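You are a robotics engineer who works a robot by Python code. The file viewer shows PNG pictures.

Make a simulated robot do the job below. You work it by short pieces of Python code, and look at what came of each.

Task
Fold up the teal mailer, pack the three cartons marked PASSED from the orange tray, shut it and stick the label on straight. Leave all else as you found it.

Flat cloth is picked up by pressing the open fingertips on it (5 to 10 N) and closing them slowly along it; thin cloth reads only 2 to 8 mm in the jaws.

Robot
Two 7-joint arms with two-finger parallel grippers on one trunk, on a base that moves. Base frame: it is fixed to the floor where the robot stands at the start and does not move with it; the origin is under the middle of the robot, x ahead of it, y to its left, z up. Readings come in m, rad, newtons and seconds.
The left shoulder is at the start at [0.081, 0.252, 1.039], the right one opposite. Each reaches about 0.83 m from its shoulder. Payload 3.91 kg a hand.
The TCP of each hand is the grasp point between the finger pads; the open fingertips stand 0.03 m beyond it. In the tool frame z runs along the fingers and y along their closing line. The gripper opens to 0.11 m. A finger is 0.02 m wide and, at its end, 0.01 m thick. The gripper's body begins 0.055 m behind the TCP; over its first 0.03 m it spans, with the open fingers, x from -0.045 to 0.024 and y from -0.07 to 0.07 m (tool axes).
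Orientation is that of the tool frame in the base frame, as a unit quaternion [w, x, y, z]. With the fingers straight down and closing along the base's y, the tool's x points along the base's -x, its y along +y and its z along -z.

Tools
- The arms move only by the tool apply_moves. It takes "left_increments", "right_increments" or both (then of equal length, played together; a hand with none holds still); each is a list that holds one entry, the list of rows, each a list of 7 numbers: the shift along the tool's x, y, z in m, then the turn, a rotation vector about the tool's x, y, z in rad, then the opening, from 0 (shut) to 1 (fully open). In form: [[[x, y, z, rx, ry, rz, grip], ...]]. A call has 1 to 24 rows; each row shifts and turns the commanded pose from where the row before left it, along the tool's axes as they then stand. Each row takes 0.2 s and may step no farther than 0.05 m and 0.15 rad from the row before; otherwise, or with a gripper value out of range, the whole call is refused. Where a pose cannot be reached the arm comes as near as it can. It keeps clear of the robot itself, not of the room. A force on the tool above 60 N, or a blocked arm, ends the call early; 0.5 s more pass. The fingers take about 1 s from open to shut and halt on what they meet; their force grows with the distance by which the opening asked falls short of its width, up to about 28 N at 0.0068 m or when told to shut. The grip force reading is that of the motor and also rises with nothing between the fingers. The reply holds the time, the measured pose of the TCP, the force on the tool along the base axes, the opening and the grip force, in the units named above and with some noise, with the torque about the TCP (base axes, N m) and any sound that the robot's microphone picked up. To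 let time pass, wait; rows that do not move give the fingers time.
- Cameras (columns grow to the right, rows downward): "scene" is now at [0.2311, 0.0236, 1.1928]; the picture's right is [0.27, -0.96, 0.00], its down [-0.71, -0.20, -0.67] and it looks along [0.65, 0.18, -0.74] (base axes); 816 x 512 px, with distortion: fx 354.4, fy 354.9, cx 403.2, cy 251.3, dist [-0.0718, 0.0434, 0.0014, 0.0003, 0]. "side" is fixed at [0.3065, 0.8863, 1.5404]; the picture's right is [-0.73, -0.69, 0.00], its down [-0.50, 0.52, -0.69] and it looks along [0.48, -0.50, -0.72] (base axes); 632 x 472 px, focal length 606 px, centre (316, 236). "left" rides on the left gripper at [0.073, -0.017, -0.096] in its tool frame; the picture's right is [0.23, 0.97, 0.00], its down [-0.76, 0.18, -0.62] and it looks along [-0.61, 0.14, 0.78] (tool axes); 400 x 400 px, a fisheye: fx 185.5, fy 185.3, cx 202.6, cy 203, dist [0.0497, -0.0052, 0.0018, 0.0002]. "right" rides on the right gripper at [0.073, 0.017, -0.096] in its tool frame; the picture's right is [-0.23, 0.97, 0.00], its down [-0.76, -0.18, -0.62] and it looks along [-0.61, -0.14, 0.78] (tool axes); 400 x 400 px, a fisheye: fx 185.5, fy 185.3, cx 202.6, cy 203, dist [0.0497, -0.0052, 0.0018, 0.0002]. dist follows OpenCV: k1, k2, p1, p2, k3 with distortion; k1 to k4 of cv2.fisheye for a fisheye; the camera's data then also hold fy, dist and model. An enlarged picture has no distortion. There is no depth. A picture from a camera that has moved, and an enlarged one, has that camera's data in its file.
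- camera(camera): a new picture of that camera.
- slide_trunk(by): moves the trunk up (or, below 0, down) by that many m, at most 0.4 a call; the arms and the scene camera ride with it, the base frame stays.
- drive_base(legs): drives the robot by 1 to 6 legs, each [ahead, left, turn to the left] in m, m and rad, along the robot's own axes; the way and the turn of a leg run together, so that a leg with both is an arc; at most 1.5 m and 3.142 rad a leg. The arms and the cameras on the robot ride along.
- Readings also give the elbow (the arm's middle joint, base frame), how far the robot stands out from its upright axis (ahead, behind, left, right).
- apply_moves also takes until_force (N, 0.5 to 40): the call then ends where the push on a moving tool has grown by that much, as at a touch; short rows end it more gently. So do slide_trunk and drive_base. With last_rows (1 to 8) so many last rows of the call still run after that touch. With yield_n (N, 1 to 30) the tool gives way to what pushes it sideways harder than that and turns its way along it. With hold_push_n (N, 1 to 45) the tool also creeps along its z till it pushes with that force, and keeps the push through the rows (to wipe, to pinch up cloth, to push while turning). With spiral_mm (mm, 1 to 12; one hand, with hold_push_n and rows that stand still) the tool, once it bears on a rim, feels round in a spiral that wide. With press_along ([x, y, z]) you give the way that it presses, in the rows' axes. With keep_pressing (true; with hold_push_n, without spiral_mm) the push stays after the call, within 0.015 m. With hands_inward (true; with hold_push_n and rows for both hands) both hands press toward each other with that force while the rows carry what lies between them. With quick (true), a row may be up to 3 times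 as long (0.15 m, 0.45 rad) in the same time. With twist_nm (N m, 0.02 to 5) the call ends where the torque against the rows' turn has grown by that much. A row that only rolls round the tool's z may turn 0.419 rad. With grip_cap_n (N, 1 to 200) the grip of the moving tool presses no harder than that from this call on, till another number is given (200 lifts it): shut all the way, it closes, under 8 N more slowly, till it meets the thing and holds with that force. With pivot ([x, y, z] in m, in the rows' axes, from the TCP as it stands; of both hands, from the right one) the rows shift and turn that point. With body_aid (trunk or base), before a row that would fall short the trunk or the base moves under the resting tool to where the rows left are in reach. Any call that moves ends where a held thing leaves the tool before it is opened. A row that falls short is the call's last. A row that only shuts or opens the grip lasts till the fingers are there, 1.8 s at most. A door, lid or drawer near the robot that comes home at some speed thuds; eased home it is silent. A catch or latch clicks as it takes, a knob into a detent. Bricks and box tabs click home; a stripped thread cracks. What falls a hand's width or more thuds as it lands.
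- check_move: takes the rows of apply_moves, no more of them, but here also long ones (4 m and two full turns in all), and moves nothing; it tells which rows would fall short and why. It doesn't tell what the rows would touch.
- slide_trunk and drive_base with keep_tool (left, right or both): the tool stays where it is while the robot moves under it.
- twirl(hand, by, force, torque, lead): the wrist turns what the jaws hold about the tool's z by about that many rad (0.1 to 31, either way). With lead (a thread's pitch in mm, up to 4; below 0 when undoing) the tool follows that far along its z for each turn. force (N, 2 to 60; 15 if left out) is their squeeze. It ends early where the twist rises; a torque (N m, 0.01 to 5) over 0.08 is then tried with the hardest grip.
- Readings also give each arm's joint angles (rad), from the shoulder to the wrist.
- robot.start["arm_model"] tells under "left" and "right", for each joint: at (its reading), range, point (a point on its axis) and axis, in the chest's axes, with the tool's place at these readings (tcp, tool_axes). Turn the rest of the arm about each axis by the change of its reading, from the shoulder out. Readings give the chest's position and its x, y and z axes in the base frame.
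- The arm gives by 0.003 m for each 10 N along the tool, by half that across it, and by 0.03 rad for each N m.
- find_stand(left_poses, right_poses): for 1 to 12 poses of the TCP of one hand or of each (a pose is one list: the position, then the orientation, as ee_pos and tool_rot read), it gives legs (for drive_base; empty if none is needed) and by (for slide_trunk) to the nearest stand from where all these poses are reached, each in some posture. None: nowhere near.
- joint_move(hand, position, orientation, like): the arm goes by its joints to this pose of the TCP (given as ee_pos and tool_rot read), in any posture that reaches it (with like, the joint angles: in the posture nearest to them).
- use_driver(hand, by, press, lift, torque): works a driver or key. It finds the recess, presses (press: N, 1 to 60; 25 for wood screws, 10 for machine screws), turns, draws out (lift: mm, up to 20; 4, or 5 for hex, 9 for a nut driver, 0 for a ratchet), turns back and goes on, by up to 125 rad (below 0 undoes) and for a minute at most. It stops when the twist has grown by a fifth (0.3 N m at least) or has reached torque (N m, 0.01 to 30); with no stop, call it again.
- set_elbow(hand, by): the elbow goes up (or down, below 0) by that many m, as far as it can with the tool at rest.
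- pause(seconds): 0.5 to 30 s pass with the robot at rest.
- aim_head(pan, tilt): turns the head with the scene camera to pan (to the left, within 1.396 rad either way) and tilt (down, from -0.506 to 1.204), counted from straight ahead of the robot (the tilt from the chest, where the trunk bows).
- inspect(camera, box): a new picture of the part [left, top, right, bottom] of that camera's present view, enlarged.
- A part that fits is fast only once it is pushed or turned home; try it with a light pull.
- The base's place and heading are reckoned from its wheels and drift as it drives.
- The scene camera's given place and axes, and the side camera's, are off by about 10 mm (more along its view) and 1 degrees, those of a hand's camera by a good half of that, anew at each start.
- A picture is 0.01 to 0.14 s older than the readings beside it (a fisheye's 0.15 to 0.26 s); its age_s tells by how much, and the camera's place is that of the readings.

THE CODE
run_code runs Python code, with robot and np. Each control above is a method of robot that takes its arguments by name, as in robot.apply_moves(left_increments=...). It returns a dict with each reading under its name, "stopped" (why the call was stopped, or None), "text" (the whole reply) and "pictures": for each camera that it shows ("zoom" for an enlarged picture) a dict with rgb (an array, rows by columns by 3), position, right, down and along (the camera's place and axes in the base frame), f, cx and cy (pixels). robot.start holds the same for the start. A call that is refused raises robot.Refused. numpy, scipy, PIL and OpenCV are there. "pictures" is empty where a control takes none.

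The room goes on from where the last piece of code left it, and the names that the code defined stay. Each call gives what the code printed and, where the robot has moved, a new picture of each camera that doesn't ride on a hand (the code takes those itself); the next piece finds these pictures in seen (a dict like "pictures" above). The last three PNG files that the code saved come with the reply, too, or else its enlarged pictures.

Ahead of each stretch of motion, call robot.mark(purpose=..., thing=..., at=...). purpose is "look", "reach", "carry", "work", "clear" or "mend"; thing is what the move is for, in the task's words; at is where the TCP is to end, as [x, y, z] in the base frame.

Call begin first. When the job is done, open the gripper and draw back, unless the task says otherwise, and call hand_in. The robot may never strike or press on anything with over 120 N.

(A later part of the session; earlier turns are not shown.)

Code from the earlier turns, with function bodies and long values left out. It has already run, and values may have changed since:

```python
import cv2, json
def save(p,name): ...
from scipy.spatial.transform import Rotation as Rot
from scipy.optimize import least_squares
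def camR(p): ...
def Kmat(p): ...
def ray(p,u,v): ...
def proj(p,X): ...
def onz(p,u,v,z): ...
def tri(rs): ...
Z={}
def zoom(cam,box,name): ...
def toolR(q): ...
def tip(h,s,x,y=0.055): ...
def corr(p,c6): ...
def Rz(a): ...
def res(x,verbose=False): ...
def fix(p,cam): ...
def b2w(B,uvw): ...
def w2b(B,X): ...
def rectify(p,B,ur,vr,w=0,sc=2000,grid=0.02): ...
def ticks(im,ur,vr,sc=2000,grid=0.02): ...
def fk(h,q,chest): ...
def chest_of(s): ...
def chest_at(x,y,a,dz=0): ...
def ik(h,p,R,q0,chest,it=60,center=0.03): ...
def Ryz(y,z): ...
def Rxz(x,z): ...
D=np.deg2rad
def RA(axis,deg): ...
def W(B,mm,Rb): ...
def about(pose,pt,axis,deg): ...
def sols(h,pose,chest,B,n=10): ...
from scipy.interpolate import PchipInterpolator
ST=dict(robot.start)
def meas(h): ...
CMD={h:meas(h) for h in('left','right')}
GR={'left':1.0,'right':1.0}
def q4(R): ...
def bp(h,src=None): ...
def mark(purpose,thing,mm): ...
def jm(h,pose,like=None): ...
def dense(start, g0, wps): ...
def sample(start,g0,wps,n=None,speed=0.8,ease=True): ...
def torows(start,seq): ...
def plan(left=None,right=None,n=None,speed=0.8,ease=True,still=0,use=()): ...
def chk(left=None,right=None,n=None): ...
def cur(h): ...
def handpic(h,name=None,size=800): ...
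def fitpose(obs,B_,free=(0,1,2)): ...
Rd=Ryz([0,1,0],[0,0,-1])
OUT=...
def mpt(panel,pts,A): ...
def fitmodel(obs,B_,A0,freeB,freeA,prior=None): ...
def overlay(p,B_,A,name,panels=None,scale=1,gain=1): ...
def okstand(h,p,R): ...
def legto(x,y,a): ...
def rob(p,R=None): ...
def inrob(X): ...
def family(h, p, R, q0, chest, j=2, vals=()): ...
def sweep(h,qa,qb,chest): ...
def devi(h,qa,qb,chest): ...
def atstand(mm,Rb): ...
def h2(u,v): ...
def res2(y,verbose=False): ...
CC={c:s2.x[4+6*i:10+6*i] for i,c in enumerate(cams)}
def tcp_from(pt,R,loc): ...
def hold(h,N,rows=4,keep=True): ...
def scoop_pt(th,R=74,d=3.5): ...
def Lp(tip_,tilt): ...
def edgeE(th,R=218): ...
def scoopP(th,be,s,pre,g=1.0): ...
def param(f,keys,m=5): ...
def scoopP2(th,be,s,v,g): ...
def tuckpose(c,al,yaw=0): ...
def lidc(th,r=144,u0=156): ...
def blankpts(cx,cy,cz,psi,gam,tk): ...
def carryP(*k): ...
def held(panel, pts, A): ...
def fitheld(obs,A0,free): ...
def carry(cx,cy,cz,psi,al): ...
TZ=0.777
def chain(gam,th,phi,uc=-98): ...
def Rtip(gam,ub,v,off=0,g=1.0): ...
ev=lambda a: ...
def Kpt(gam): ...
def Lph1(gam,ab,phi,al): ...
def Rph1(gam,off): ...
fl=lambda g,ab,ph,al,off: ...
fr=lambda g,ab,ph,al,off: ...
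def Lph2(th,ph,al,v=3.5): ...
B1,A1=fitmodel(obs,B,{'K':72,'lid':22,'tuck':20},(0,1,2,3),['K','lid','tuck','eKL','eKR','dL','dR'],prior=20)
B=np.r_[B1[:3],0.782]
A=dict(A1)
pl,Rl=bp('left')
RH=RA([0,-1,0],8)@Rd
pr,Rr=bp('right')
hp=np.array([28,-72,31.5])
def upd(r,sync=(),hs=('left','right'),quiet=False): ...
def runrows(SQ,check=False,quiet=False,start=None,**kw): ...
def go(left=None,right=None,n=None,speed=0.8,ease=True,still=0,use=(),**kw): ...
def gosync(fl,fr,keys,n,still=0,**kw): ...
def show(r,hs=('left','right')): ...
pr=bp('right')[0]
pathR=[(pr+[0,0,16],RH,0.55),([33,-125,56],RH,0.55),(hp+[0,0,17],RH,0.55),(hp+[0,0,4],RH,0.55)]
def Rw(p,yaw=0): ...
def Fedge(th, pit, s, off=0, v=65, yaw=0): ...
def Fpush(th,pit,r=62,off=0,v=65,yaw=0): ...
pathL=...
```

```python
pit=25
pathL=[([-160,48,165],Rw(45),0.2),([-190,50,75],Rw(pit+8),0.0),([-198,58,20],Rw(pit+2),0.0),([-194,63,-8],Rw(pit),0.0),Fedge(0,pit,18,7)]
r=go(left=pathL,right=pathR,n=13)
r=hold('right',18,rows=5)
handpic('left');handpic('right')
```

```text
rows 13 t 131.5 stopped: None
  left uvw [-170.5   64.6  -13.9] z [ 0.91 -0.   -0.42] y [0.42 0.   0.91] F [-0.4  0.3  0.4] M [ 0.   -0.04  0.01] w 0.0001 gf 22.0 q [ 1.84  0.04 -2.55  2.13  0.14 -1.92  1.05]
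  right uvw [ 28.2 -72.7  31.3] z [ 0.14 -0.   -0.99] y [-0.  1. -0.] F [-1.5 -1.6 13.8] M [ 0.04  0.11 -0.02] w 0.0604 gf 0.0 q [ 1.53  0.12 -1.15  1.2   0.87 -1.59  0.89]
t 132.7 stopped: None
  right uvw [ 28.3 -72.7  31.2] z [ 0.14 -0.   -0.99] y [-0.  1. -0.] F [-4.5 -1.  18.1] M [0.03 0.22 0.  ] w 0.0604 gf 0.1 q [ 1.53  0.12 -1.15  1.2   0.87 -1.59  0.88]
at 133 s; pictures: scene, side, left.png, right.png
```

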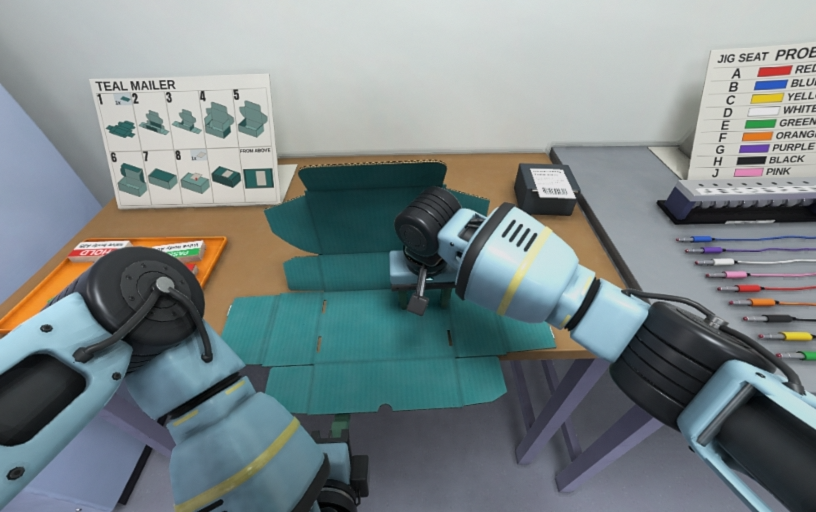

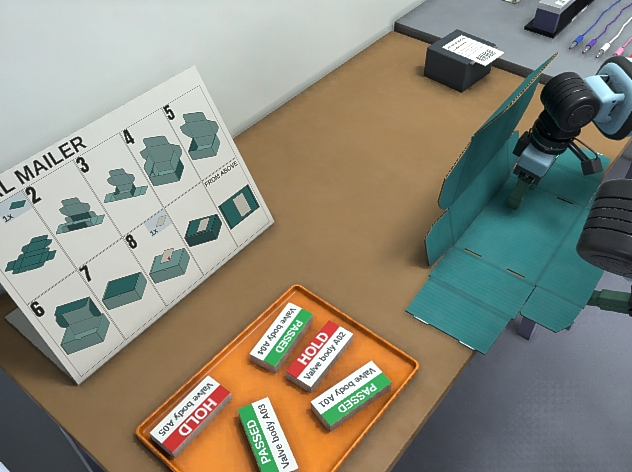

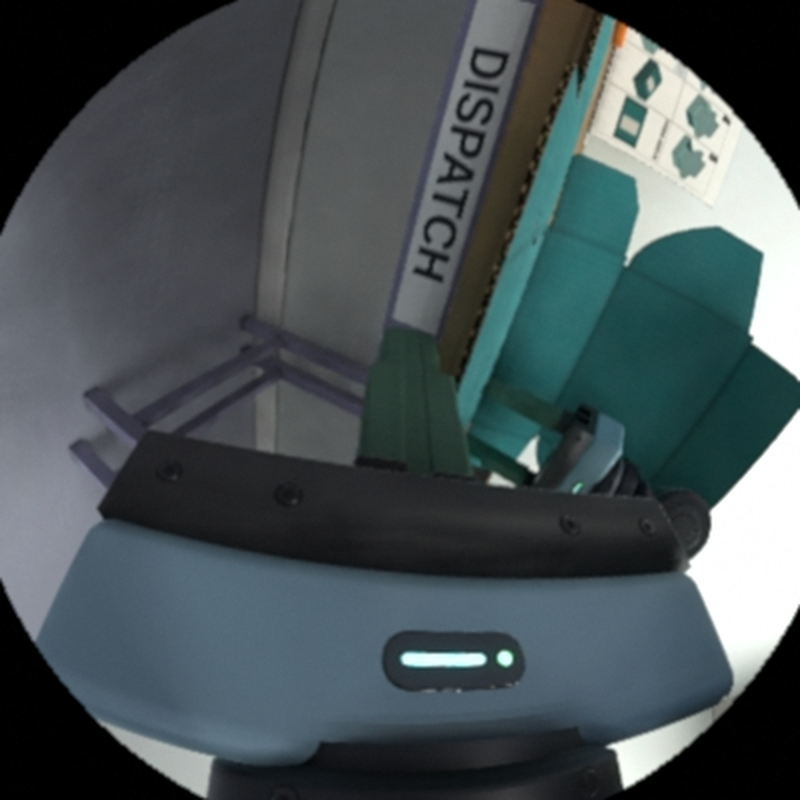

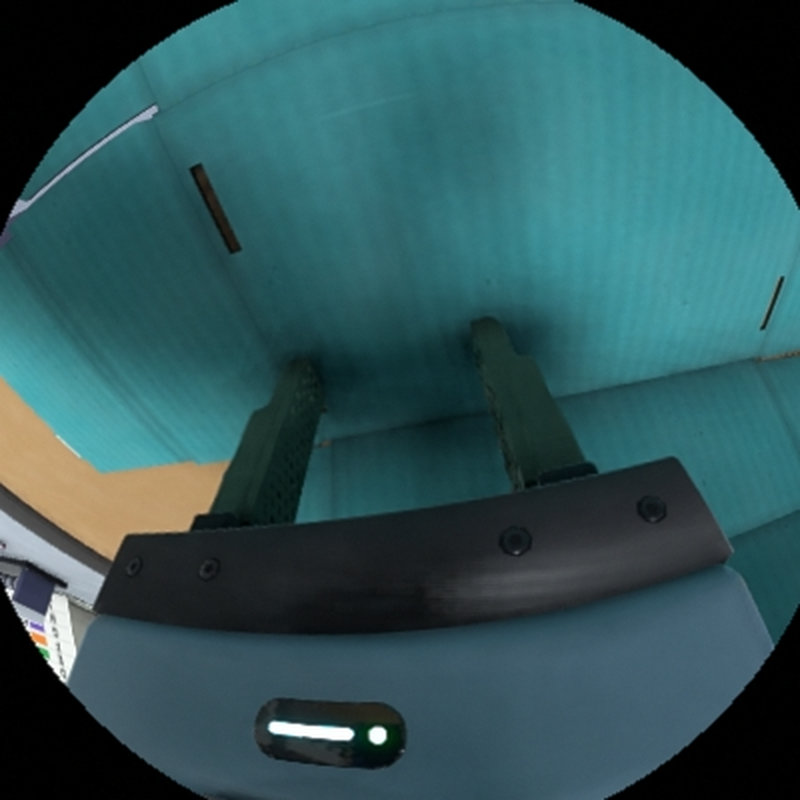

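```python
def hold(h,N,rows=4,keep=True,**kw):
    r=robot.apply_moves(**{h+'_increments':[[[0,0,0,0,0,0,GR[h]]]*rows]},hold_push_n=N,keep_pressing=keep,**kw);upd(r,(h,),(h,))
    p,R=meas(h);F=np.array(r[h+'_force']);fz=F@R[:,2];CMD[h]=(p-R[:,2]*fz*0.0003-(F-fz*R[:,2])*0.00015,R);return r
p,R=meas('right');CMD['right']=(p+R[:,2]*0.0054,R)
fold=[Fedge(t,pit,18) for t in (0,12,pit)]+[Fpush(t,p_,63) for t,p_ in((38,26),(50,28),(62,30),(75,33),(88,38),(100,43),(112,47),(124,50),(135,52))]
mark('work','front wall of the teal mailer',fold[-1][0])
r=go(left=fold,n=16,still=3)
show(r,('right',))
handpic('left');zoom('side',[400,170,632,370],'a')
```

```text
rows 19 t 136.6 stopped: None
  left uvw [-55.6  63.9  63.8] z [ 0.62 -0.01 -0.79] y [0.79 0.   0.62] F [-2.4 -0.8  2.8] M [-0.01 -0.06 -0.05] w 0.0001 gf 21.3 q [ 2.11  0.44 -2.12  2.07  0.67 -1.26  0.41]
t 136.6 stopped: None
  right uvw [ 29.8 -72.2  31.1] z [ 0.14 -0.   -0.99] y [ 0.01  1.   -0.  ] F [ 1.4 -1.1 17.6] M [ 0.    0.03 -0.31] w 0.0606 gf 0.0 q [ 1.53  0.12 -1.15  1.2   0.86 -1.59  0.9 ]
at 137 s; pictures: scene, side, left.png, a.png
```

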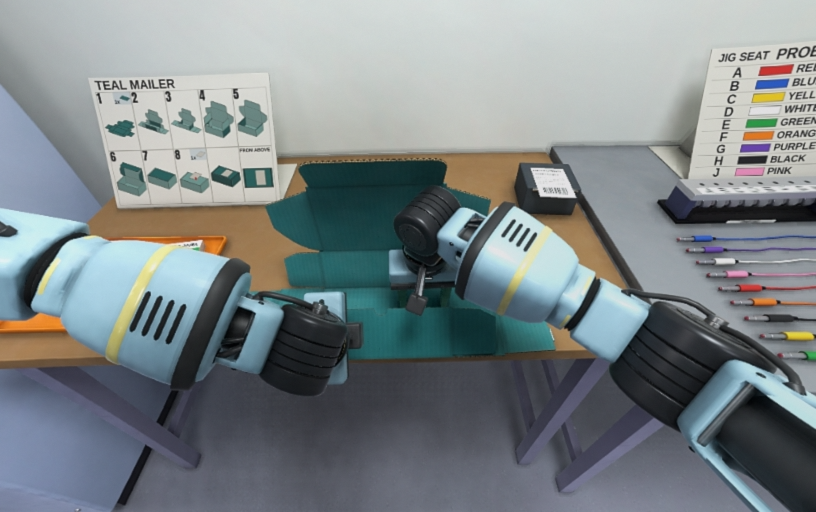

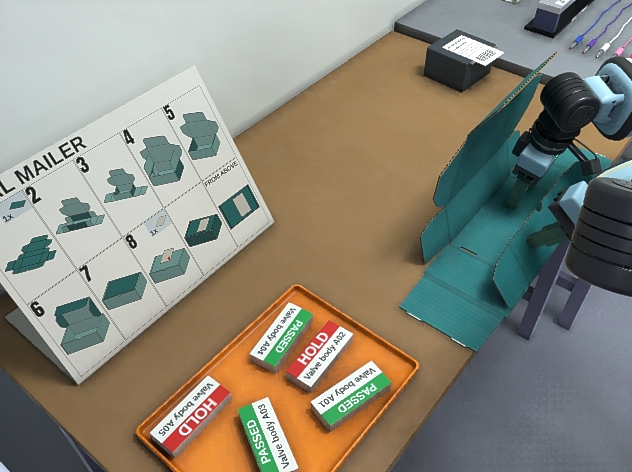

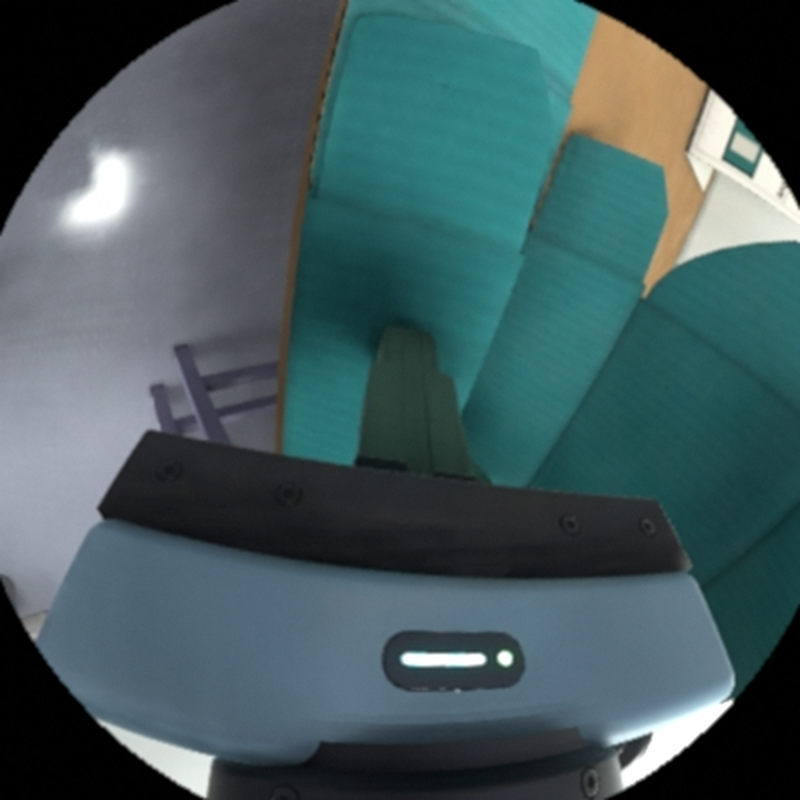

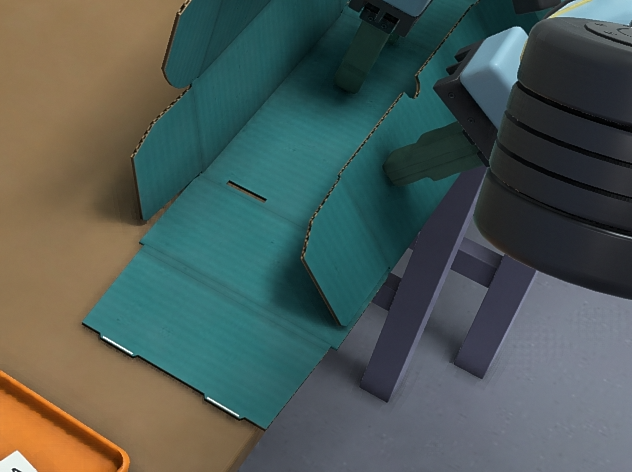

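```python
SO=[('iL',(68,282.6),(236,439)),('oL',(75,197.5),(277,378)),('base',(39,109.3),(353,339)),('base',(-39,109.3),(428,374)),('base',(39,-109.3),(444,218)),('base',(-39,-109.3),(514,246)),('base',(-75.9,113.5),(463,396)),('eKL',(138,182),(271,313)),('eKL',(81,182),(277,359)),('lid',(157,105.5),(312,262)),('dL',(218,176.3),(295,251)),('dL',(268,176.5),(305,209)),('lid',(300,105),(354,136))]
c0_=CC['side'].copy()
def fs(c): 
    p=corr(Z['sd'],c);return np.r_[np.concatenate([proj(p,b2w(B1,mpt(pn,m,A1)/1000))[0]-uv for pn,m,uv in SO]),(c-c0_)/np.array([0.008,0.008,0.008,0.005,0.005,0.005])]
s=least_squares(fs,c0_,x_scale=0.01);print(s.x-c0_,s.fun.round(0));CC['side']=s.x
pa=fix(Z['a'],'side');pL_=fix(Z['left'],'left');sc=fix(seen['scene'],'scene')
obs=[(pa,'iL',(68,282.6),(83,323)),(pa,'iL',(-68,282.6),(264,428)),(pa,'oL',(75,197.5),(140,243)),(pa,'oL',(-75,197.5),(336,348)),(pa,'base',(39,109.3),(247,191)),(pa,'eKL',(138,182),(134,157)),(pa,'eKL',(81,182),(141,220)),(pa,'lid',(157,105.5),(192,85)),
(pa,'eFL',(-137.5,182),(303,259)),(pa,'eFL',(-81,182),(339,325)),(pa,'F',(-155,113),(341,175)),(pa,'F',(-155,10),(403,94)),(pa,'F',(-155,-113),(476,3)),
(pL_,'F',(-155,113,-3),h2(523,254)),(pL_,'eFL',(-137.5,182,-3),h2(537,48)),(pL_,'lid',(157,105.5),h2(645,298)),(pL_,'eKL',(138,182),h2(664,168)),(sc,'iR',(-68,-282.6),(554,349))]
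B2,A2=fitmodel(obs,B,dict(A,F=125),(0,1,2),['F','K','eFL','eKL'],prior=20)
print(w2b(B,B2[[0,1,3]])*1000,np.rad2deg(B2[2]-B[2]))
p,R=meas('left');tp=w2b(B2,p+R[:,2]*0.03)*1000;print('tip',tp,np.hypot(tp[0]+74,tp[2]+1.4),np.rad2deg(np.arctan2(tp[2]+1.4,-(tp[0]+74))))
```

```text
[-0.0061  0.0034 -0.0045 -0.0039  0.0019 -0.0071] [ 0.  1. -1. -1. -0. -1. -0.  1. -0.  1. -1.  1.  0. -1.  0.  2.  2.  3.  3. -8. -2.  0.  0.  0. -1.  1. -1.  0. -1. -1.  0. -1.]
B [0.5727 0.1091 0.0993 0.782 ] {'F': 128.6, 'K': 73.1, 'eFL': 0.4, 'eKL': -6.6} sd [0.    0.    0.002 0.386 0.518 0.51  0.555] res [[-1, 1], [1, 3], [-1, -1], [0, 1], [-1, 1], [-2, 0], [2, 1], [3, -8], [0, 0], [-1, 2], [-1, 1], [2, -2], [-3, 1], [0, 3], [1, -1], [-1, 1], [2, 1], [1, 0]]
[4.2981 2.0816 0.    ] -1.629365556282412
tip [-43.0851  60.3739  40.1915] 51.82259213281256 126.62333804001854
at 137 s; pictures: none, as the robot has not moved
```

```python
B=np.r_[B2[:3],0.782];A.update(A2)
r=hold('right',28,rows=3)
p0,R0_=cur('left')
more=[(about((p0,R0_),[-74,0,-1.4],[0,1,0],d)[0]+[0,0,0],RA([0,1,0],d*0.5)@R0_) for d in(0,)]
tip0=p0+30*R0_[:,2]
def fm(d):
    t=about((tip0,R0_),[-74,0,-1.4],[0,1,0],d)[0];R=RA([0,1,0],d*0.6)@R0_;return (t-30*R[:,2],R,0.0)
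r=go(left=[fm(d) for d in(7,14,21)],n=8,ease=False,until_force=7)
r=upd(robot.pause(seconds=1.0),hs=('left',))
zoom('side',[400,170,632,370],'a');handpic('left')
```

```text
t 137.4 stopped: None
  right uvw [ 27.7 -73.5  31. ] z [ 0.14  0.   -0.99] y [-0.02  1.   -0.  ] F [-3.2 -2.  27.5] M [-0.04  0.18 -0.34] w 0.0606 gf 0.0 q [ 1.53  0.12 -1.15  1.19  0.86 -1.59  0.89]
rows 8 t 139.2 stopped: stopped in row 6 (left hand): the force on the tool changed by as much as was asked; the commanded pose now lies on the row's line, as far along as the tool got
  left uvw [-56.   62.8  60.4] z [ 0.51  0.01 -0.86] y [0.86 0.02 0.51] F [-2.8 -1.7  4.5] M [-0.01 -0.05 -0.06] w 0.0001 gf 21.8 q [ 2.13  0.44 -2.09  1.99  0.86 -1.18  0.27]
t 140.2 stopped: None
  left uvw [-56.   62.8  60.3] z [ 0.51  0.01 -0.86] y [0.86 0.02 0.51] F [-2.4 -1.7  6. ] M [-0.04 -0.06 -0.05] w 0.0001 gf 22.1 q [ 2.12  0.44 -2.09  1.99  0.86 -1.18  0.27]
at 140 s; pictures: scene, side, a.png, left.png
```

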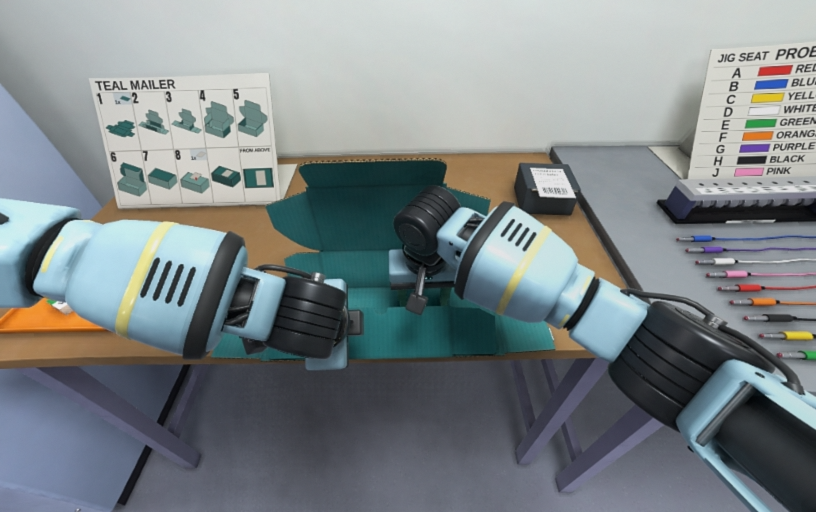

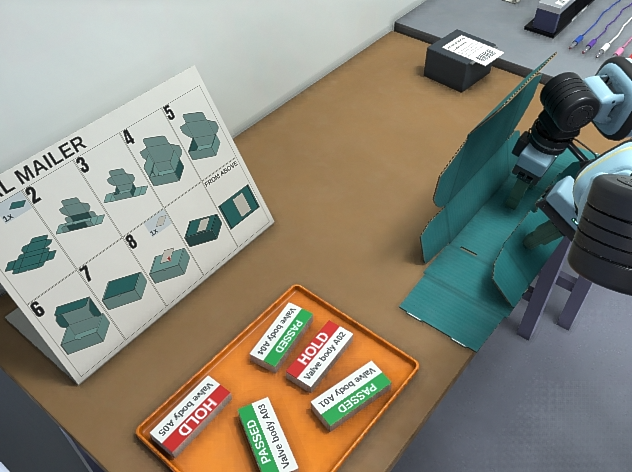

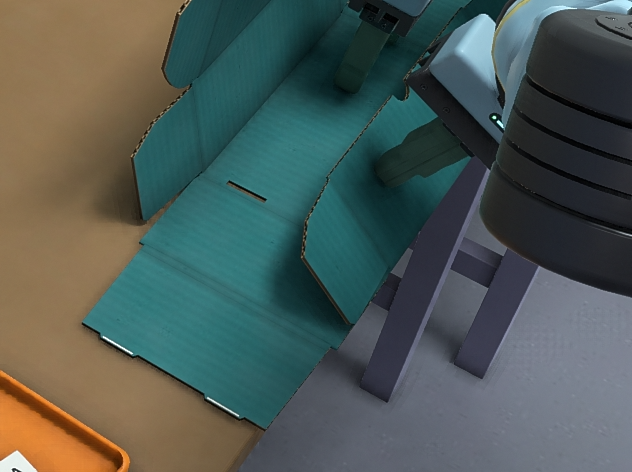

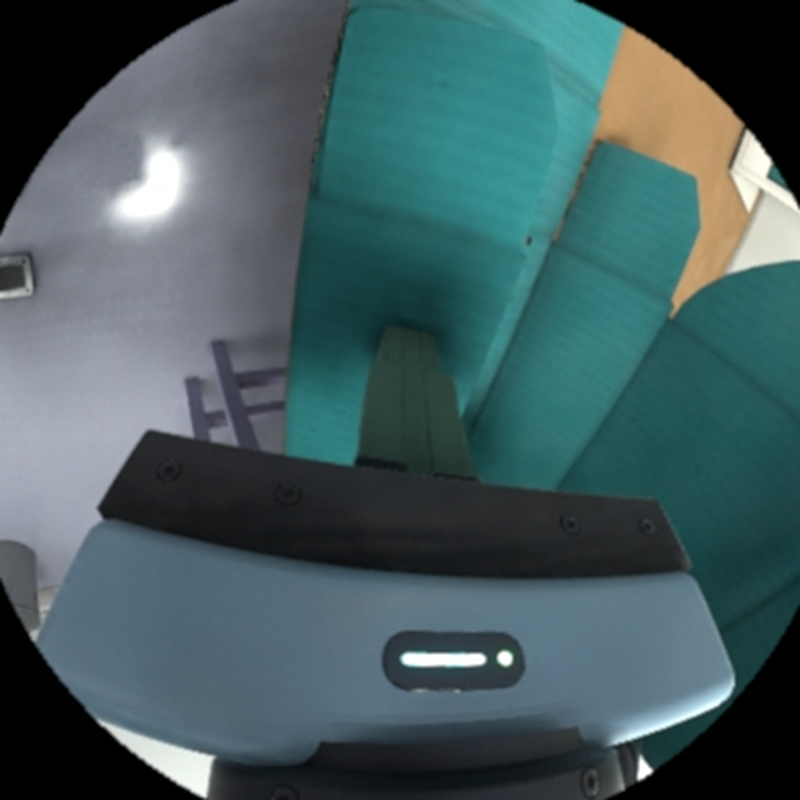

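```python
p0,R0_=cur('left')
r=go(left=[(p0+4.5*np.array([0.55,0,-0.83]),R0_)],n=2,ease=False,still=2)
r=upd(robot.pause(seconds=30),hs=('left',))
zoom('side',[400,170,632,370],'b')
tip0=bp('left')[0]+30*bp('left')[1][:,2]
def fb(d,off):
    t=about((tip0,R0_),[-74,0,-1.4],[0,1,0],d)[0]+[-off,0,off*0.3];return (t-30*R0_[:,2],R0_,0.0)
mark('clear','front wall of the teal mailer',fb(-60,22)[0])
r=go(left=[fb(-20,2),fb(-42,8),fb(-60,22)],n=7,still=4)
zoom('side',[400,170,632,370],'a');handpic('left')
```

```text
rows 4 t 141.1 stopped: None
  left uvw [-54.   61.   57.9] z [ 0.51  0.01 -0.86] y [0.86 0.02 0.51] F [-4.5 -0.5  7.3] M [-0.03 -0.15 -0.07] w 0.0001 gf 21.7 q [ 2.12  0.44 -2.09  1.98  0.85 -1.18  0.27]
t 171.2 stopped: None
  left uvw [-53.8  61.1  57.5] z [ 0.51  0.01 -0.86] y [0.86 0.02 0.51] F [-2.5 -0.5  8.1] M [-0.01 -0.07 -0.03] w 0.0001 gf 21.7 q [ 2.12  0.44 -2.09  1.98  0.85 -1.18  0.27]
rows 11 t 174.2 stopped: None
  left uvw [-119.8   59.5   75.1] z [ 0.5   0.01 -0.87] y [0.87 0.03 0.5 ] F [ 0.4 -0.3  0.3] M [-0.01 -0.02 -0.02] w 0.0001 gf 22.1 q [ 2.13  0.45 -2.08  2.2   0.83 -1.32  0.42]
at 174 s; pictures: scene, side, b.png, a.png, left.png
```

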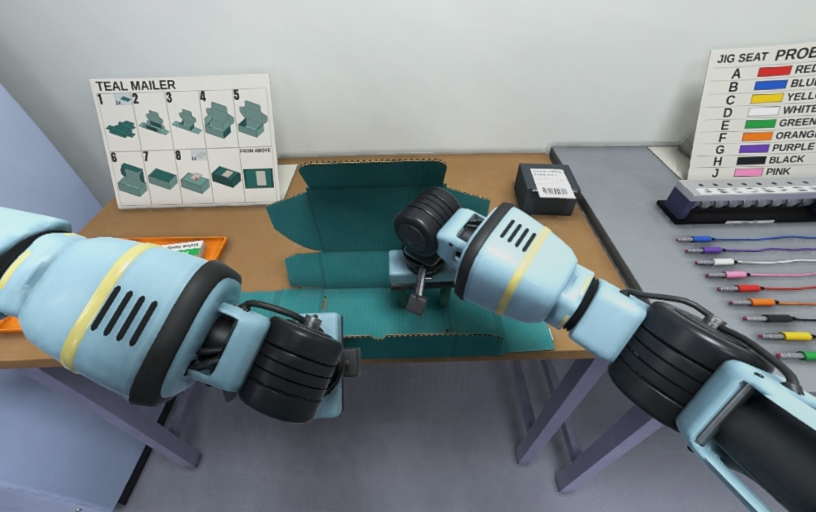

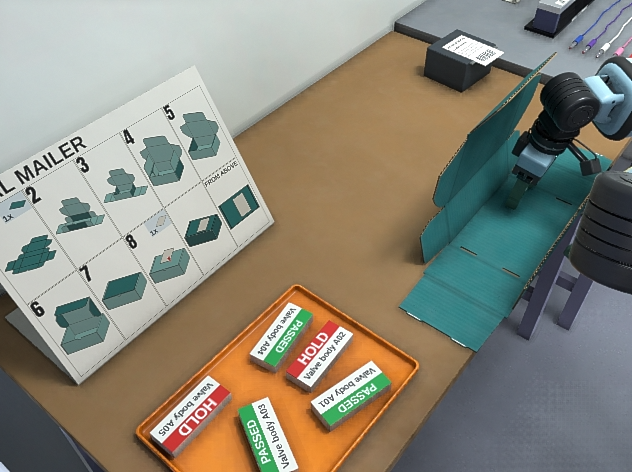

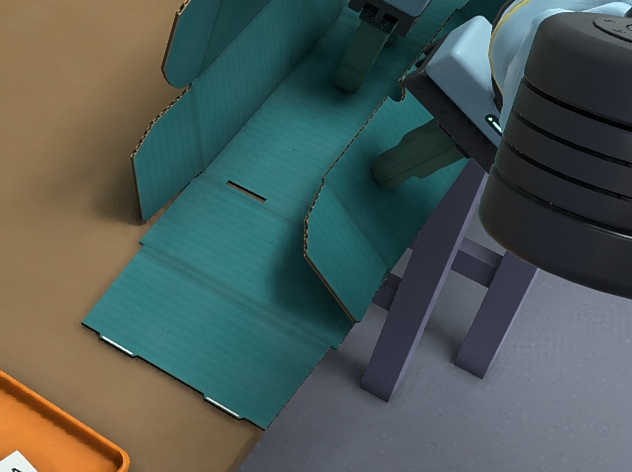

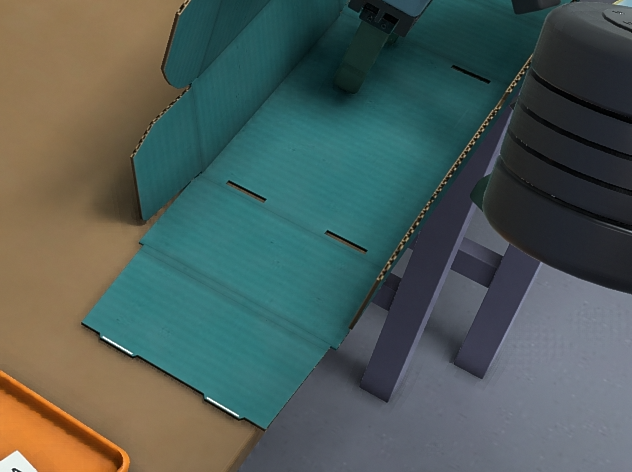

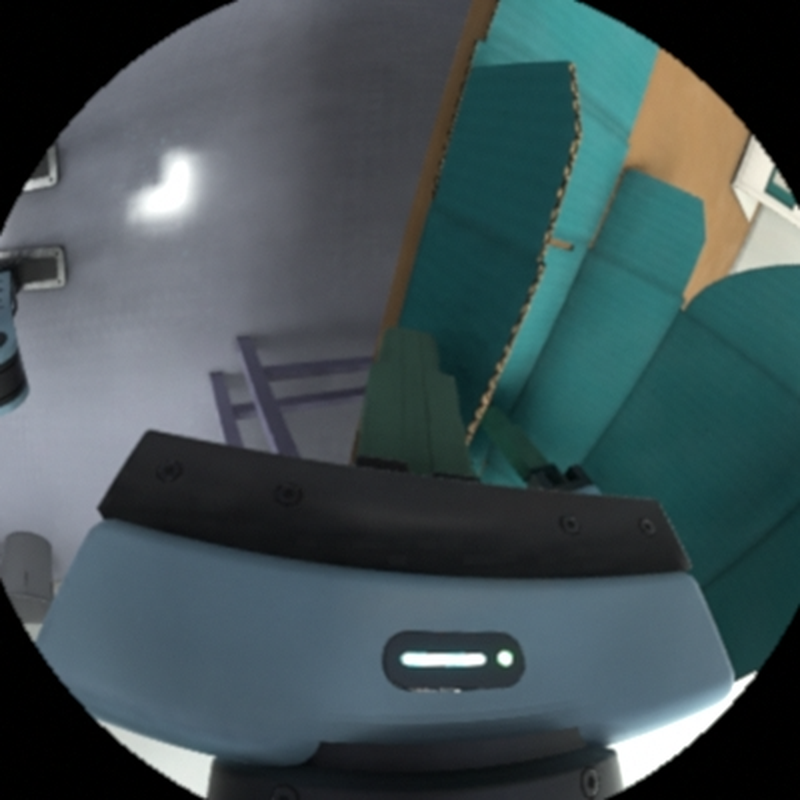

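```python
pa=fix(Z['a'],'side');pb=fix(Z['b'],'side');pL_=fix(Z['left'],'left');sc=fix(seen['scene'],'scene')
base_obs=[(pa,'iL',(68,282.6),(82,323)),(pa,'iL',(-68,282.6),(264,428)),(pa,'oL',(75,197.5),(139,243)),(pa,'oL',(-75,197.5),(336,348)),(pa,'base',(39,109.3),(246.5,191)),(pa,'base',(-39,109.3),(346,242)),(pa,'base',(-39,-109.3),(472,73)),(pa,'eKL',(138,182),(134,157)),(pa,'eKL',(81,182),(141,220))]
_=fitmodel(base_obs+[(pb,'eFL',(-137.5,182),(305,254)),(pb,'eFL',(-81,182),(354,321)),(pb,'F',(-155,113),(323,179)),(pb,'F',(-155,10),(390,97))],B,dict(A,F=140),(0,1,2),['F','K','eFL','eKL'],prior=20)
obs=base_obs+[(pa,'eFL',(-137.5,182),(380,280)),(pa,'eFL',(-81,182),(352,326)),(pL_,'eFL',(-137.5,182,-3),h2(568,62)),(pL_,'eFL',(-150,158,-3),h2(575,125)),(pL_,'F',(-155,113,-3),h2(545,250)),(pL_,'base',(39,109.3),h2(560,245)),(sc,'F',(-155,-113),(455,333)),(sc,'eFR',(-137.5,-182),(501,338))]
B2,A2=fitmodel(obs,B,dict(A,F=90),(0,1,2),['F','K','eFL','eFR','eKL'],prior=20)
```

```text
B [0.5724 0.1081 0.0951 0.782 ] {'F': 139.2, 'K': 75.4, 'eFL': -11.2, 'eKL': -7.7} sd [0.    0.    0.002 0.45  1.053 0.524 0.733] res [[0, -1], [0, 2], [1, -2], [0, 0], [0, 0], [0, 0], [-1, 2], [0, -1], [1, -1], [1, 1], [0, 1], [0, 0], [-2, -1]]
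B [0.5721 0.1088 0.0945 0.782 ] {'F': 82.9, 'K': 75.8, 'eFL': -2.0, 'eFR': 0.3, 'eKL': -7.9} sd [0.    0.    0.002 0.422 1.048 0.451 1.394 0.736] res [[-1, 0], [0, 3], [1, -2], [0, 1], [0, 1], [-1, 1], [-1, 2], [0, 0], [1, -1], [0, 2], [-3, 4], [1, -2], [1, 2], [-2, 9], [2, 2], [1, 1], [0, 0]]
at 174 s; pictures: none, as the robot has not moved
```

```python
B=np.r_[B2[:3],0.782];A.update(A2)
def earF(eps,s=1,a=48,h=22,off=0,th=83,g=0.0,xs=None):
    eh=np.array([-np.cos(D(th)),0,np.sin(D(th))]);en=np.array([np.sin(D(th)),0,np.cos(D(th))]);vv=np.array([0,s,0.]);e=D(eps)
    d=np.cos(e)*vv+np.sin(e)*en;no=np.sin(e)*vv-np.cos(e)*en;sup=10*(abs(np.sin(e))+abs(np.cos(e)))+1.5
    t=np.array([-74,s*113,-1.4])+h*eh+a*d+(sup+off)*no;R=Rxz([0,s,0],-eh);return (t-30*R[:,2],R,g)
pathL=[([-112,110,66],Rw(72),0.0),earF(-3,off=10)]+[earF(e) for e in(5,25,45,65,85,105,125,145)]
mark('work','left front ear of the teal mailer',pathL[-1][0])
r=go(left=pathL,n=20,still=4)
zoom('side',[400,170,632,370],'b');Z['Lh']=handpic('left','c')
r=go(left=[earF(e,off=o) for e,o in((125,0),(100,0),(75,2),(55,6))],n=6,still=3)
zoom('side',[400,170,632,370],'a');handpic('left')
```

```text
rows 24 t 179.1 stopped: None
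  left uvw [-36.   82.   50.8] z [ 0.11  0.   -0.99] y [0.99 0.   0.11] F [0.3 1.2 0.9] M [-0.01  0.06 -0.01] w 0.0001 gf 22.3 q [ 2.13  0.45 -2.05  1.68  1.49 -1.1  -0.3 ]
rows 9 t 181.0 stopped: None
  left uvw [-51.8 156.3  50.3] z [ 0.11  0.   -0.99] y [0.99 0.   0.11] F [ 0.9 -0.9  0.6] M [ 0.01 -0.    0.03] w 0.0001 gf 21.8 q [ 2.15  0.65 -2.09  1.81  1.44 -1.08 -0.37]
at 181 s; pictures: scene, side, c.png, a.png, left.png
```

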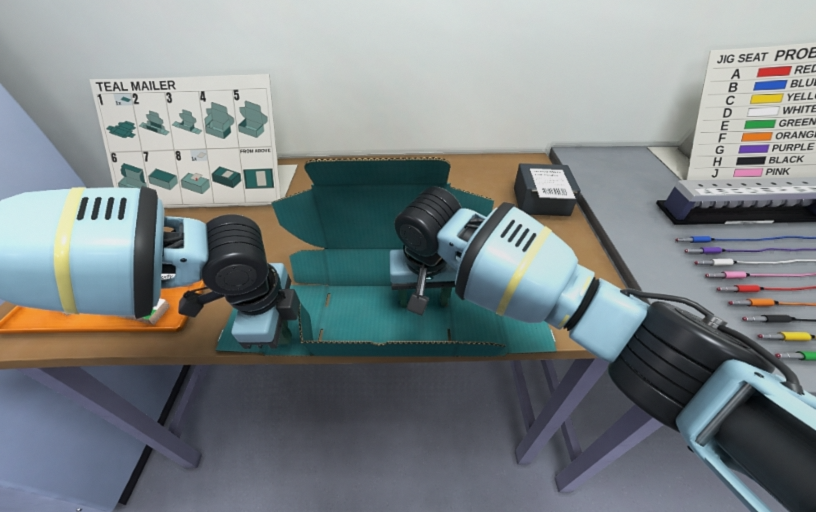

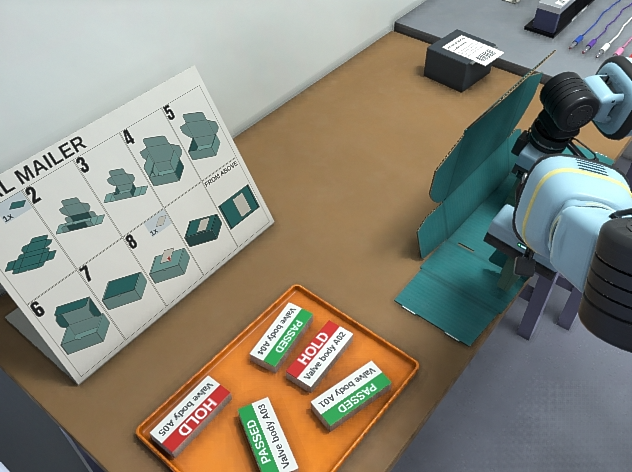

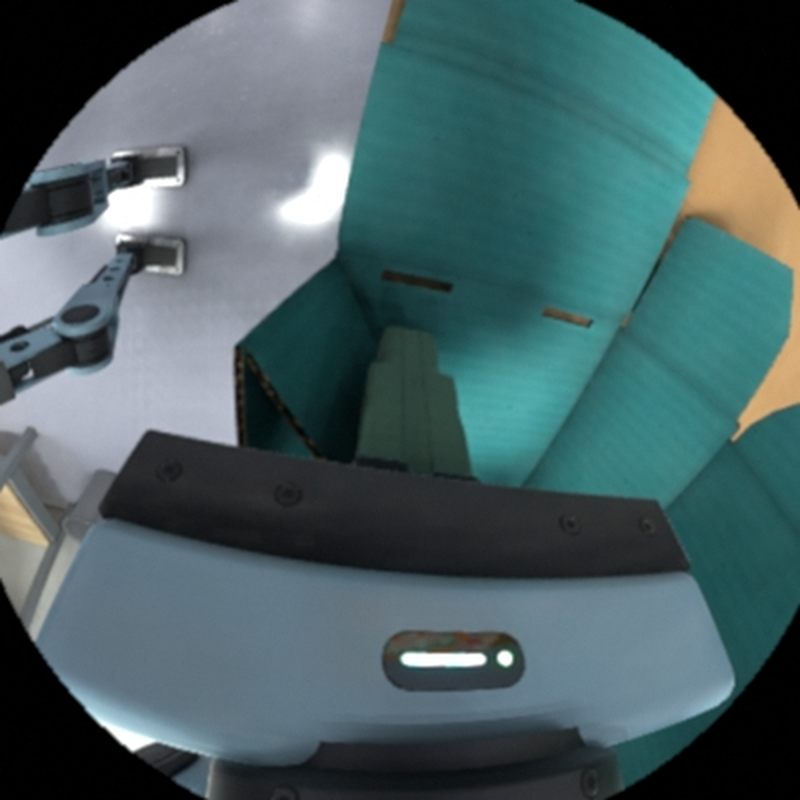

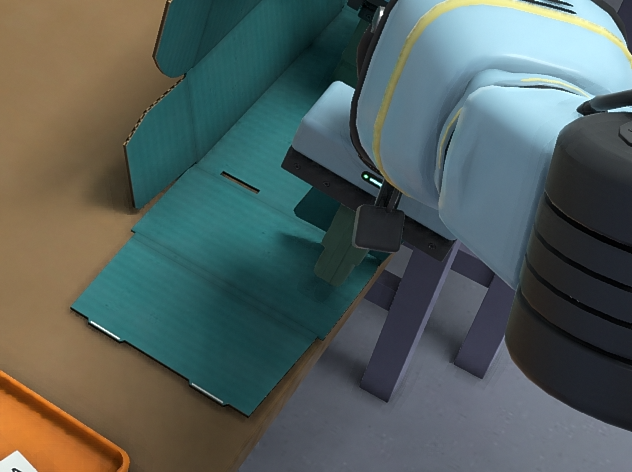

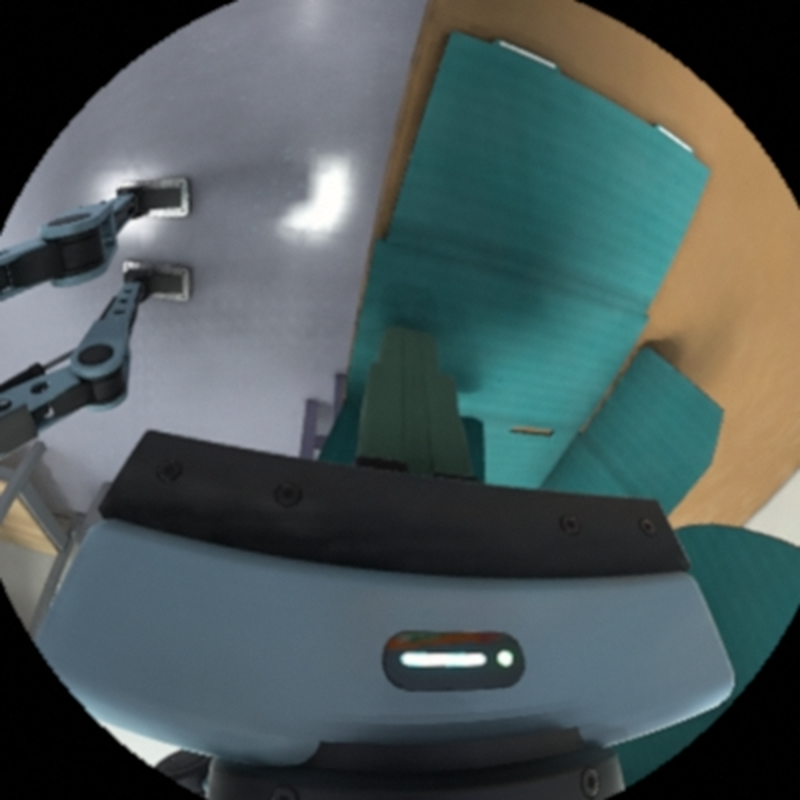

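```python
Z['sd']=Z['a'];zoom('scene',[255,240,375,360],'a');zoom('scene',[400,280,570,370],'b');handpic('right')
```

```text
at 181 s; pictures: a.png, b.png, right.png
```

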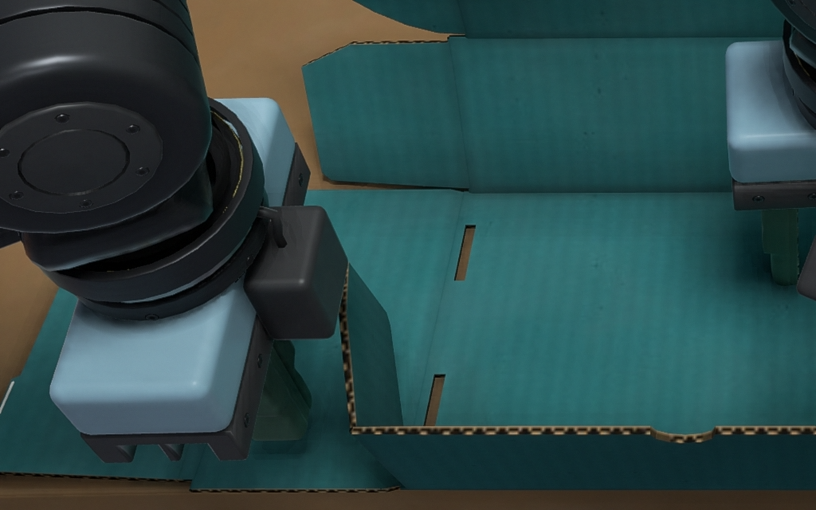

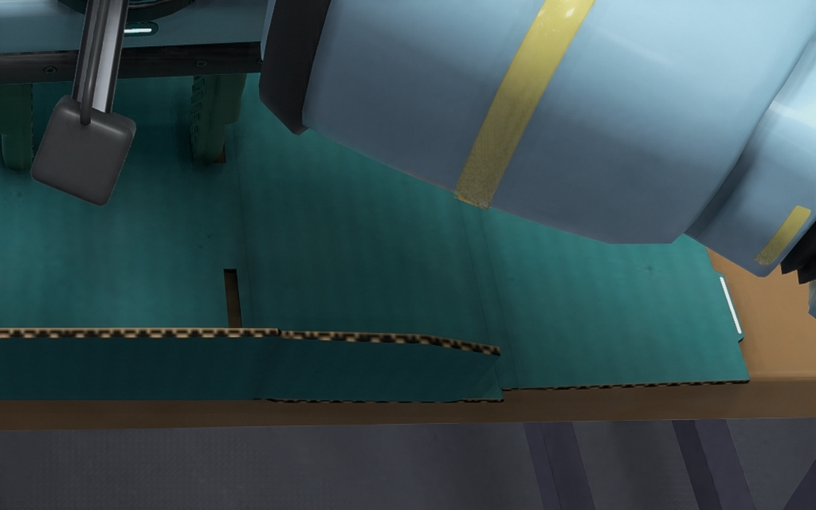

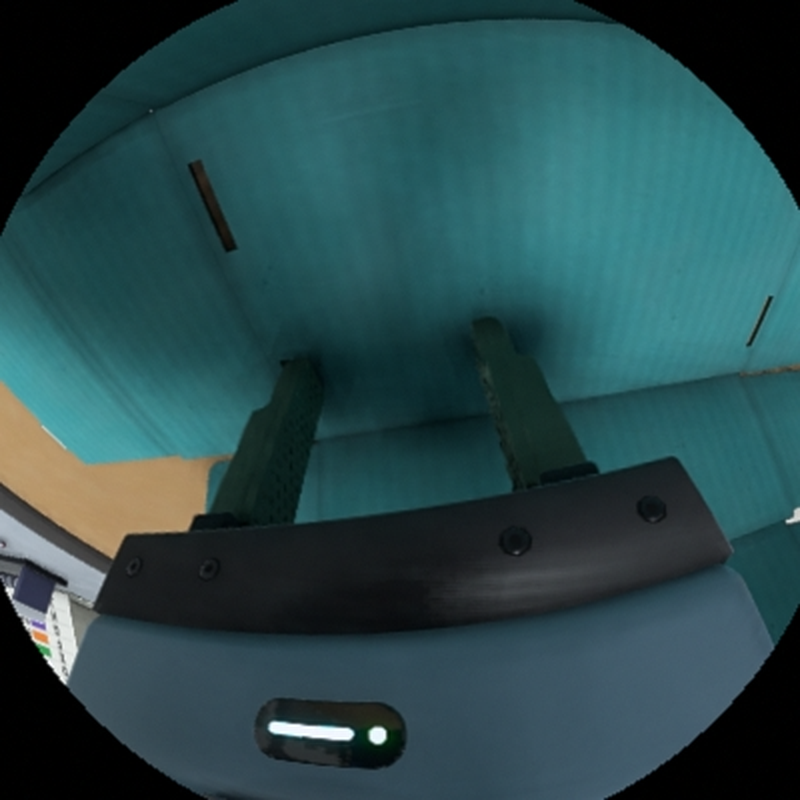

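```python
pa,pb=[fix(Z[k],'scene') for k in 'ab'];ps=fix(Z['sd'],'side');pR_=fix(Z['right'],'right');pL_=fix(Z['left'],'left')
obs=[(pa,'base',(39,109.3),(465.5,253)),(pa,'oL',(-75,197.5),(189,489)),(pa,'eKL',(138,182),(303,66)),(pa,'eKL',(81,182),(324,177)),(pa,'lid',(157,105.5),(464,36)),(pa,'F',(-155,113,-1.5),(352,431)),(pa,'eFL',(-137.5,182,-1.5),(348,268)),(pa,'eFL',(-81,182,0),(390,320)),
(pb,'iR',(-68,-282.6),(749,378)),(pb,'F',(-155,-113,-1.5),(279,332)),(pb,'eFR',(-137.5,-182,-1.5),(500,352)),
(ps,'iL',(68,282.6),(71,308)),(ps,'iL',(-68,282.6),(248,414)),(ps,'oL',(75,197.5),(131,231)),(ps,'base',(39,109.3),(240,182)),(ps,'eKL',(138,182),(125,146)),
(pR_,'base',(-39,-109.3),h2(212,206)),(pR_,'base',(39,109.3),h2(760,321)),(pL_,'iL',(-68,282.6),h2(452,32)),(pL_,'iL',(68,282.6),h2(710,170)),(pL_,'base',(39,109.3),h2(531,431))]
B2,A2=fitmodel(obs,B,dict(A,eFL=85),(0,1,2),['F','K','eFL','eFR','eKL'],prior=20)
print(w2b(B,B2[[0,1,3]])*1000,np.rad2deg(B2[2]-B[2]));show(ST|{'stopped':None,'text':''})
print('edge',[w2b(B2,onz(p,u,v,TZ+0.002))*1000 for p,u,v in[(pb,0,393),(pb,810,377),(pa,0,503)]])
```

```text
B [0.5774 0.1037 0.0741 0.782 ] {'F': 74.2, 'K': 72.9, 'eFL': 76.6, 'eFR': -1.1, 'eKL': -6.6} sd [0.    0.    0.001 0.184 0.499 0.248 0.307 0.462] res [[-1, 0], [0, 0], [-1, -1], [-2, -3], [0, -2], [-2, 0], [-1, -4], [-1, -5], [1, 1], [1, 0], [-1, 0], [3, 0], [4, 3], [3, -2], [2, 0], [2, -1], [0, 0], [0, -1], [-2, 1], [0, 2], [0, 3]]
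[ 4.8047 -5.6679  0.    ] -1.1695476583590283
t 181.0 stopped: None
  left uvw [-51.8 156.3  50.3] z [ 0.11  0.   -0.99] y [0.99 0.   0.11] F [ 0.9 -0.9  0.6] M [ 0.01 -0.    0.03] w 0.0001 gf 21.8 q [ 2.15  0.65 -2.09  1.81  1.44 -1.08 -0.37]
  right uvw [ 31.9 -73.9  31.6] z [ 0.15  0.   -0.99] y [-0.03  1.   -0.  ] F [ 3.3 -3.5 28.2] M [ 0.02  0.07 -0.12] w 0.0606 gf 0.1 q [ 1.53  0.12 -1.15  1.18  0.86 -1.58  0.88]
  >> 
edge [array([-71.3643, -26.7774,  -3.    ]), array([ -65.5061, -304.5807,   -3.    ]), array([-79.3231, 270.7397,  -3.    ])]
at 181 s; pictures: none, as the robot has not moved
```

```python
B=np.r_[B2[:3],0.782];A.update(A2)
from matplotlib.path import Path as _P
```

```text
Traceback (most recent call last):
  File "code81", line 3, in <module>
    from matplotlib.path import Path as _P
ModuleNotFoundError: No module named 'matplotlib'
at 181 s; pictures: none, as the robot has not moved
```

```python
B=np.r_[B2[:3],0.782];A.update(A2)
def _pp(k):
    O=np.array(OUT[k],np.float32);lo,hi=O.min(0),O.max(0)
    G=[(u,v) for u in np.arange(lo[0],hi[0],8) for v in np.arange(lo[1],hi[1],8) if cv2.pointPolygonTest(O,(float(u),float(v)),False)>0]
    E=np.concatenate([np.linspace(O[i],O[(i+1)%len(O)],max(2,int(np.linalg.norm(O[i]-O[(i+1)%len(O)])/4)+1)) for i in range(len(O))])
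    P=np.vstack([np.array(G).reshape(-1,2),E]);return np.c_[P,np.full(len(P),-1.5)]
PP={k:_pp(k) for k in OUT}
def handboxes(h,g):
    w=55*g;cy=-17 if h=='left' else 17
    return {'f+':[(-10,w,5),(10,w+10,30)],'f+2':[(-10,w,-45),(10,w+15,5)],'f-':[(-10,-w-10,5),(10,-w,30)],'f-2':[(-10,-w-15,-45),(10,-w,5)],
    'clamp+':[(-13,w,-60),(13,w+16,-45)],'clamp-':[(-13,-w-16,-60),(13,-w,-45)],
    'body':[(-25,-66,-105),(25,66,-55)],'box':[(-46,-27,-125),(-24,27,-65)],'cam':[(55,cy-22,-122),(100,cy+22,-78)],'arm':[(30,-12,-140),(75,12,-110)],'wrist':[(-45,-45,-235),(45,45,-105)]}
def clear(h,pose,A_,skip=(),parts=None,extra=None):
    p,R=pose[0],pose[1];g=pose[2] if len(pose)>2 else GR[h];res={}
    for k in list(PP)+list(extra or {}):
        if k in skip: continue
        Q=((mpt(k,PP[k],A_) if k in PP else extra[k])-p)@R
        for n,(lo,hi) in handboxes(h,g).items():
            if parts and n not in parts: continue
            if n=='wrist':
                dr=np.hypot(Q[:,0],Q[:,1])-45;dz=np.maximum(lo[2]-Q[:,2],Q[:,2]-hi[2]);d=np.hypot(np.maximum(dr,0),np.maximum(dz,0))+np.minimum(np.maximum(dr,dz),0)
            else:
                E=np.maximum(np.array(lo)-Q,Q-np.array(hi));d=np.linalg.norm(np.maximum(E,0),axis=1)+np.minimum(E.max(1),0)
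            res[(k,n)]=d.min()-1.5
    return res
def worst(res,n=3,ign=()): return [(k[0]+'/'+k[1],int(round(v))) for k,v in sorted(res.items(),key=lambda t:t[1]) if not(k[0] in ign and k[1].startswith('f'))][:n]
def tiltR(lean,out,s=1,yaw=0):
    # fingers down, camera on the outer side; wrist leaning towards the robot by lean and outward by out
    z=-np.array([-np.tan(D(lean)),s*np.tan(D(out)),1.]);z/=np.linalg.norm(z);R0=RA([0,0,1],yaw*s)@Rxz([0,s,0],[0,0,-1])
    ax=np.cross([0,0,-1],z);n=np.linalg.norm(ax);return (Rot.from_rotvec(ax/n*np.arcsin(min(n,1))).as_matrix() if n>1e-6 else np.eye(3))@R0
def earK(eps,lean,out,h=32,a=48,off=0,yaw=0,s=1,th=73):
    eh=np.array([np.cos(D(th)),0,np.sin(D(th))]);en=np.array([-np.sin(D(th)),0,np.cos(D(th))]);vv=np.array([0,s,0.]);e=D(eps)
    d=np.cos(e)*vv+np.sin(e)*en;no=np.sin(e)*vv-np.cos(e)*en;R=tiltR(lean,out,s,yaw)
    sup=10*(abs(no@R[:,0])+abs(no@R[:,1]))+1.5
    t=np.array([74,s*113,-1.4])+h*eh+a*d+(sup+off)*no;return (t-30*R[:,2],R,0.0)
KE=[(-7,-18,45,30,50,8),(15,-10,47,30,50,0),(40,3,45,32,50,0),(65,14,36,34,50,0),(90,20,22,36,49,0),(115,22,12,36,48,0),(140,22,6,36,48,0),(162,22,4,36,48,0)]
for k in KE:
    P=earK(*k);print(k,P[0].round(),worst(clear('left',P,dict(A,eKL=k[0])),5))
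```

```text
(-7, -18, 45, 30, 50, 8) [114. 181.  40.] [('eKL/f-2', 0), ('eKL/f-', 6), ('eKL/f+2', 15), ('eKL/f+', 16), ('oL/f-', 26)]
(15, -10, 47, 30, 50, 0) [ 87. 187.  47.] [('eKL/f-2', -1), ('eKL/f-', 0), ('eKL/f+', 10), ('eKL/f+2', 12), ('oL/f-', 21)]
(40, 3, 45, 32, 50, 0) [ 63. 182.  56.] [('eKL/f-', 2), ('eKL/f-2', 4), ('eKL/f+', 8), ('eKL/f+2', 14), ('dL/box', 20)]
(65, 14, 36, 34, 50, 0) [ 40. 164.  66.] [('eKL/f-', 0), ('dL/body', 2), ('eKL/f+', 5), ('eKL/f-2', 9), ('eKL/f+2', 13)]
(90, 20, 22, 36, 49, 0) [ 28. 135.  74.] [('eKL/f-', 0), ('eKL/f+', 1), ('eKL/f-2', 9), ('eKL/f+2', 9), ('dL/body', 18)]
(115, 22, 12, 36, 48, 0) [ 27. 110.  75.] [('eKL/f+', 1), ('eKL/f-', 4), ('eKL/f+2', 10), ('eKL/f-2', 14), ('eFL/body', 14)]
(140, 22, 6, 36, 48, 0) [34. 88. 73.] [('eKL/f+', 1), ('eKL/f-', 6), ('eKL/f+2', 11), ('eFL/body', 14), ('dL/body', 17)]
(162, 22, 4, 36, 48, 0) [49. 73. 68.] [('eKL/f+', 0), ('lid/body', 3), ('dL/body', 4), ('eKL/f-', 8), ('eKL/f+2', 12)]
at 181 s; pictures: none, as the robot has not moved
```

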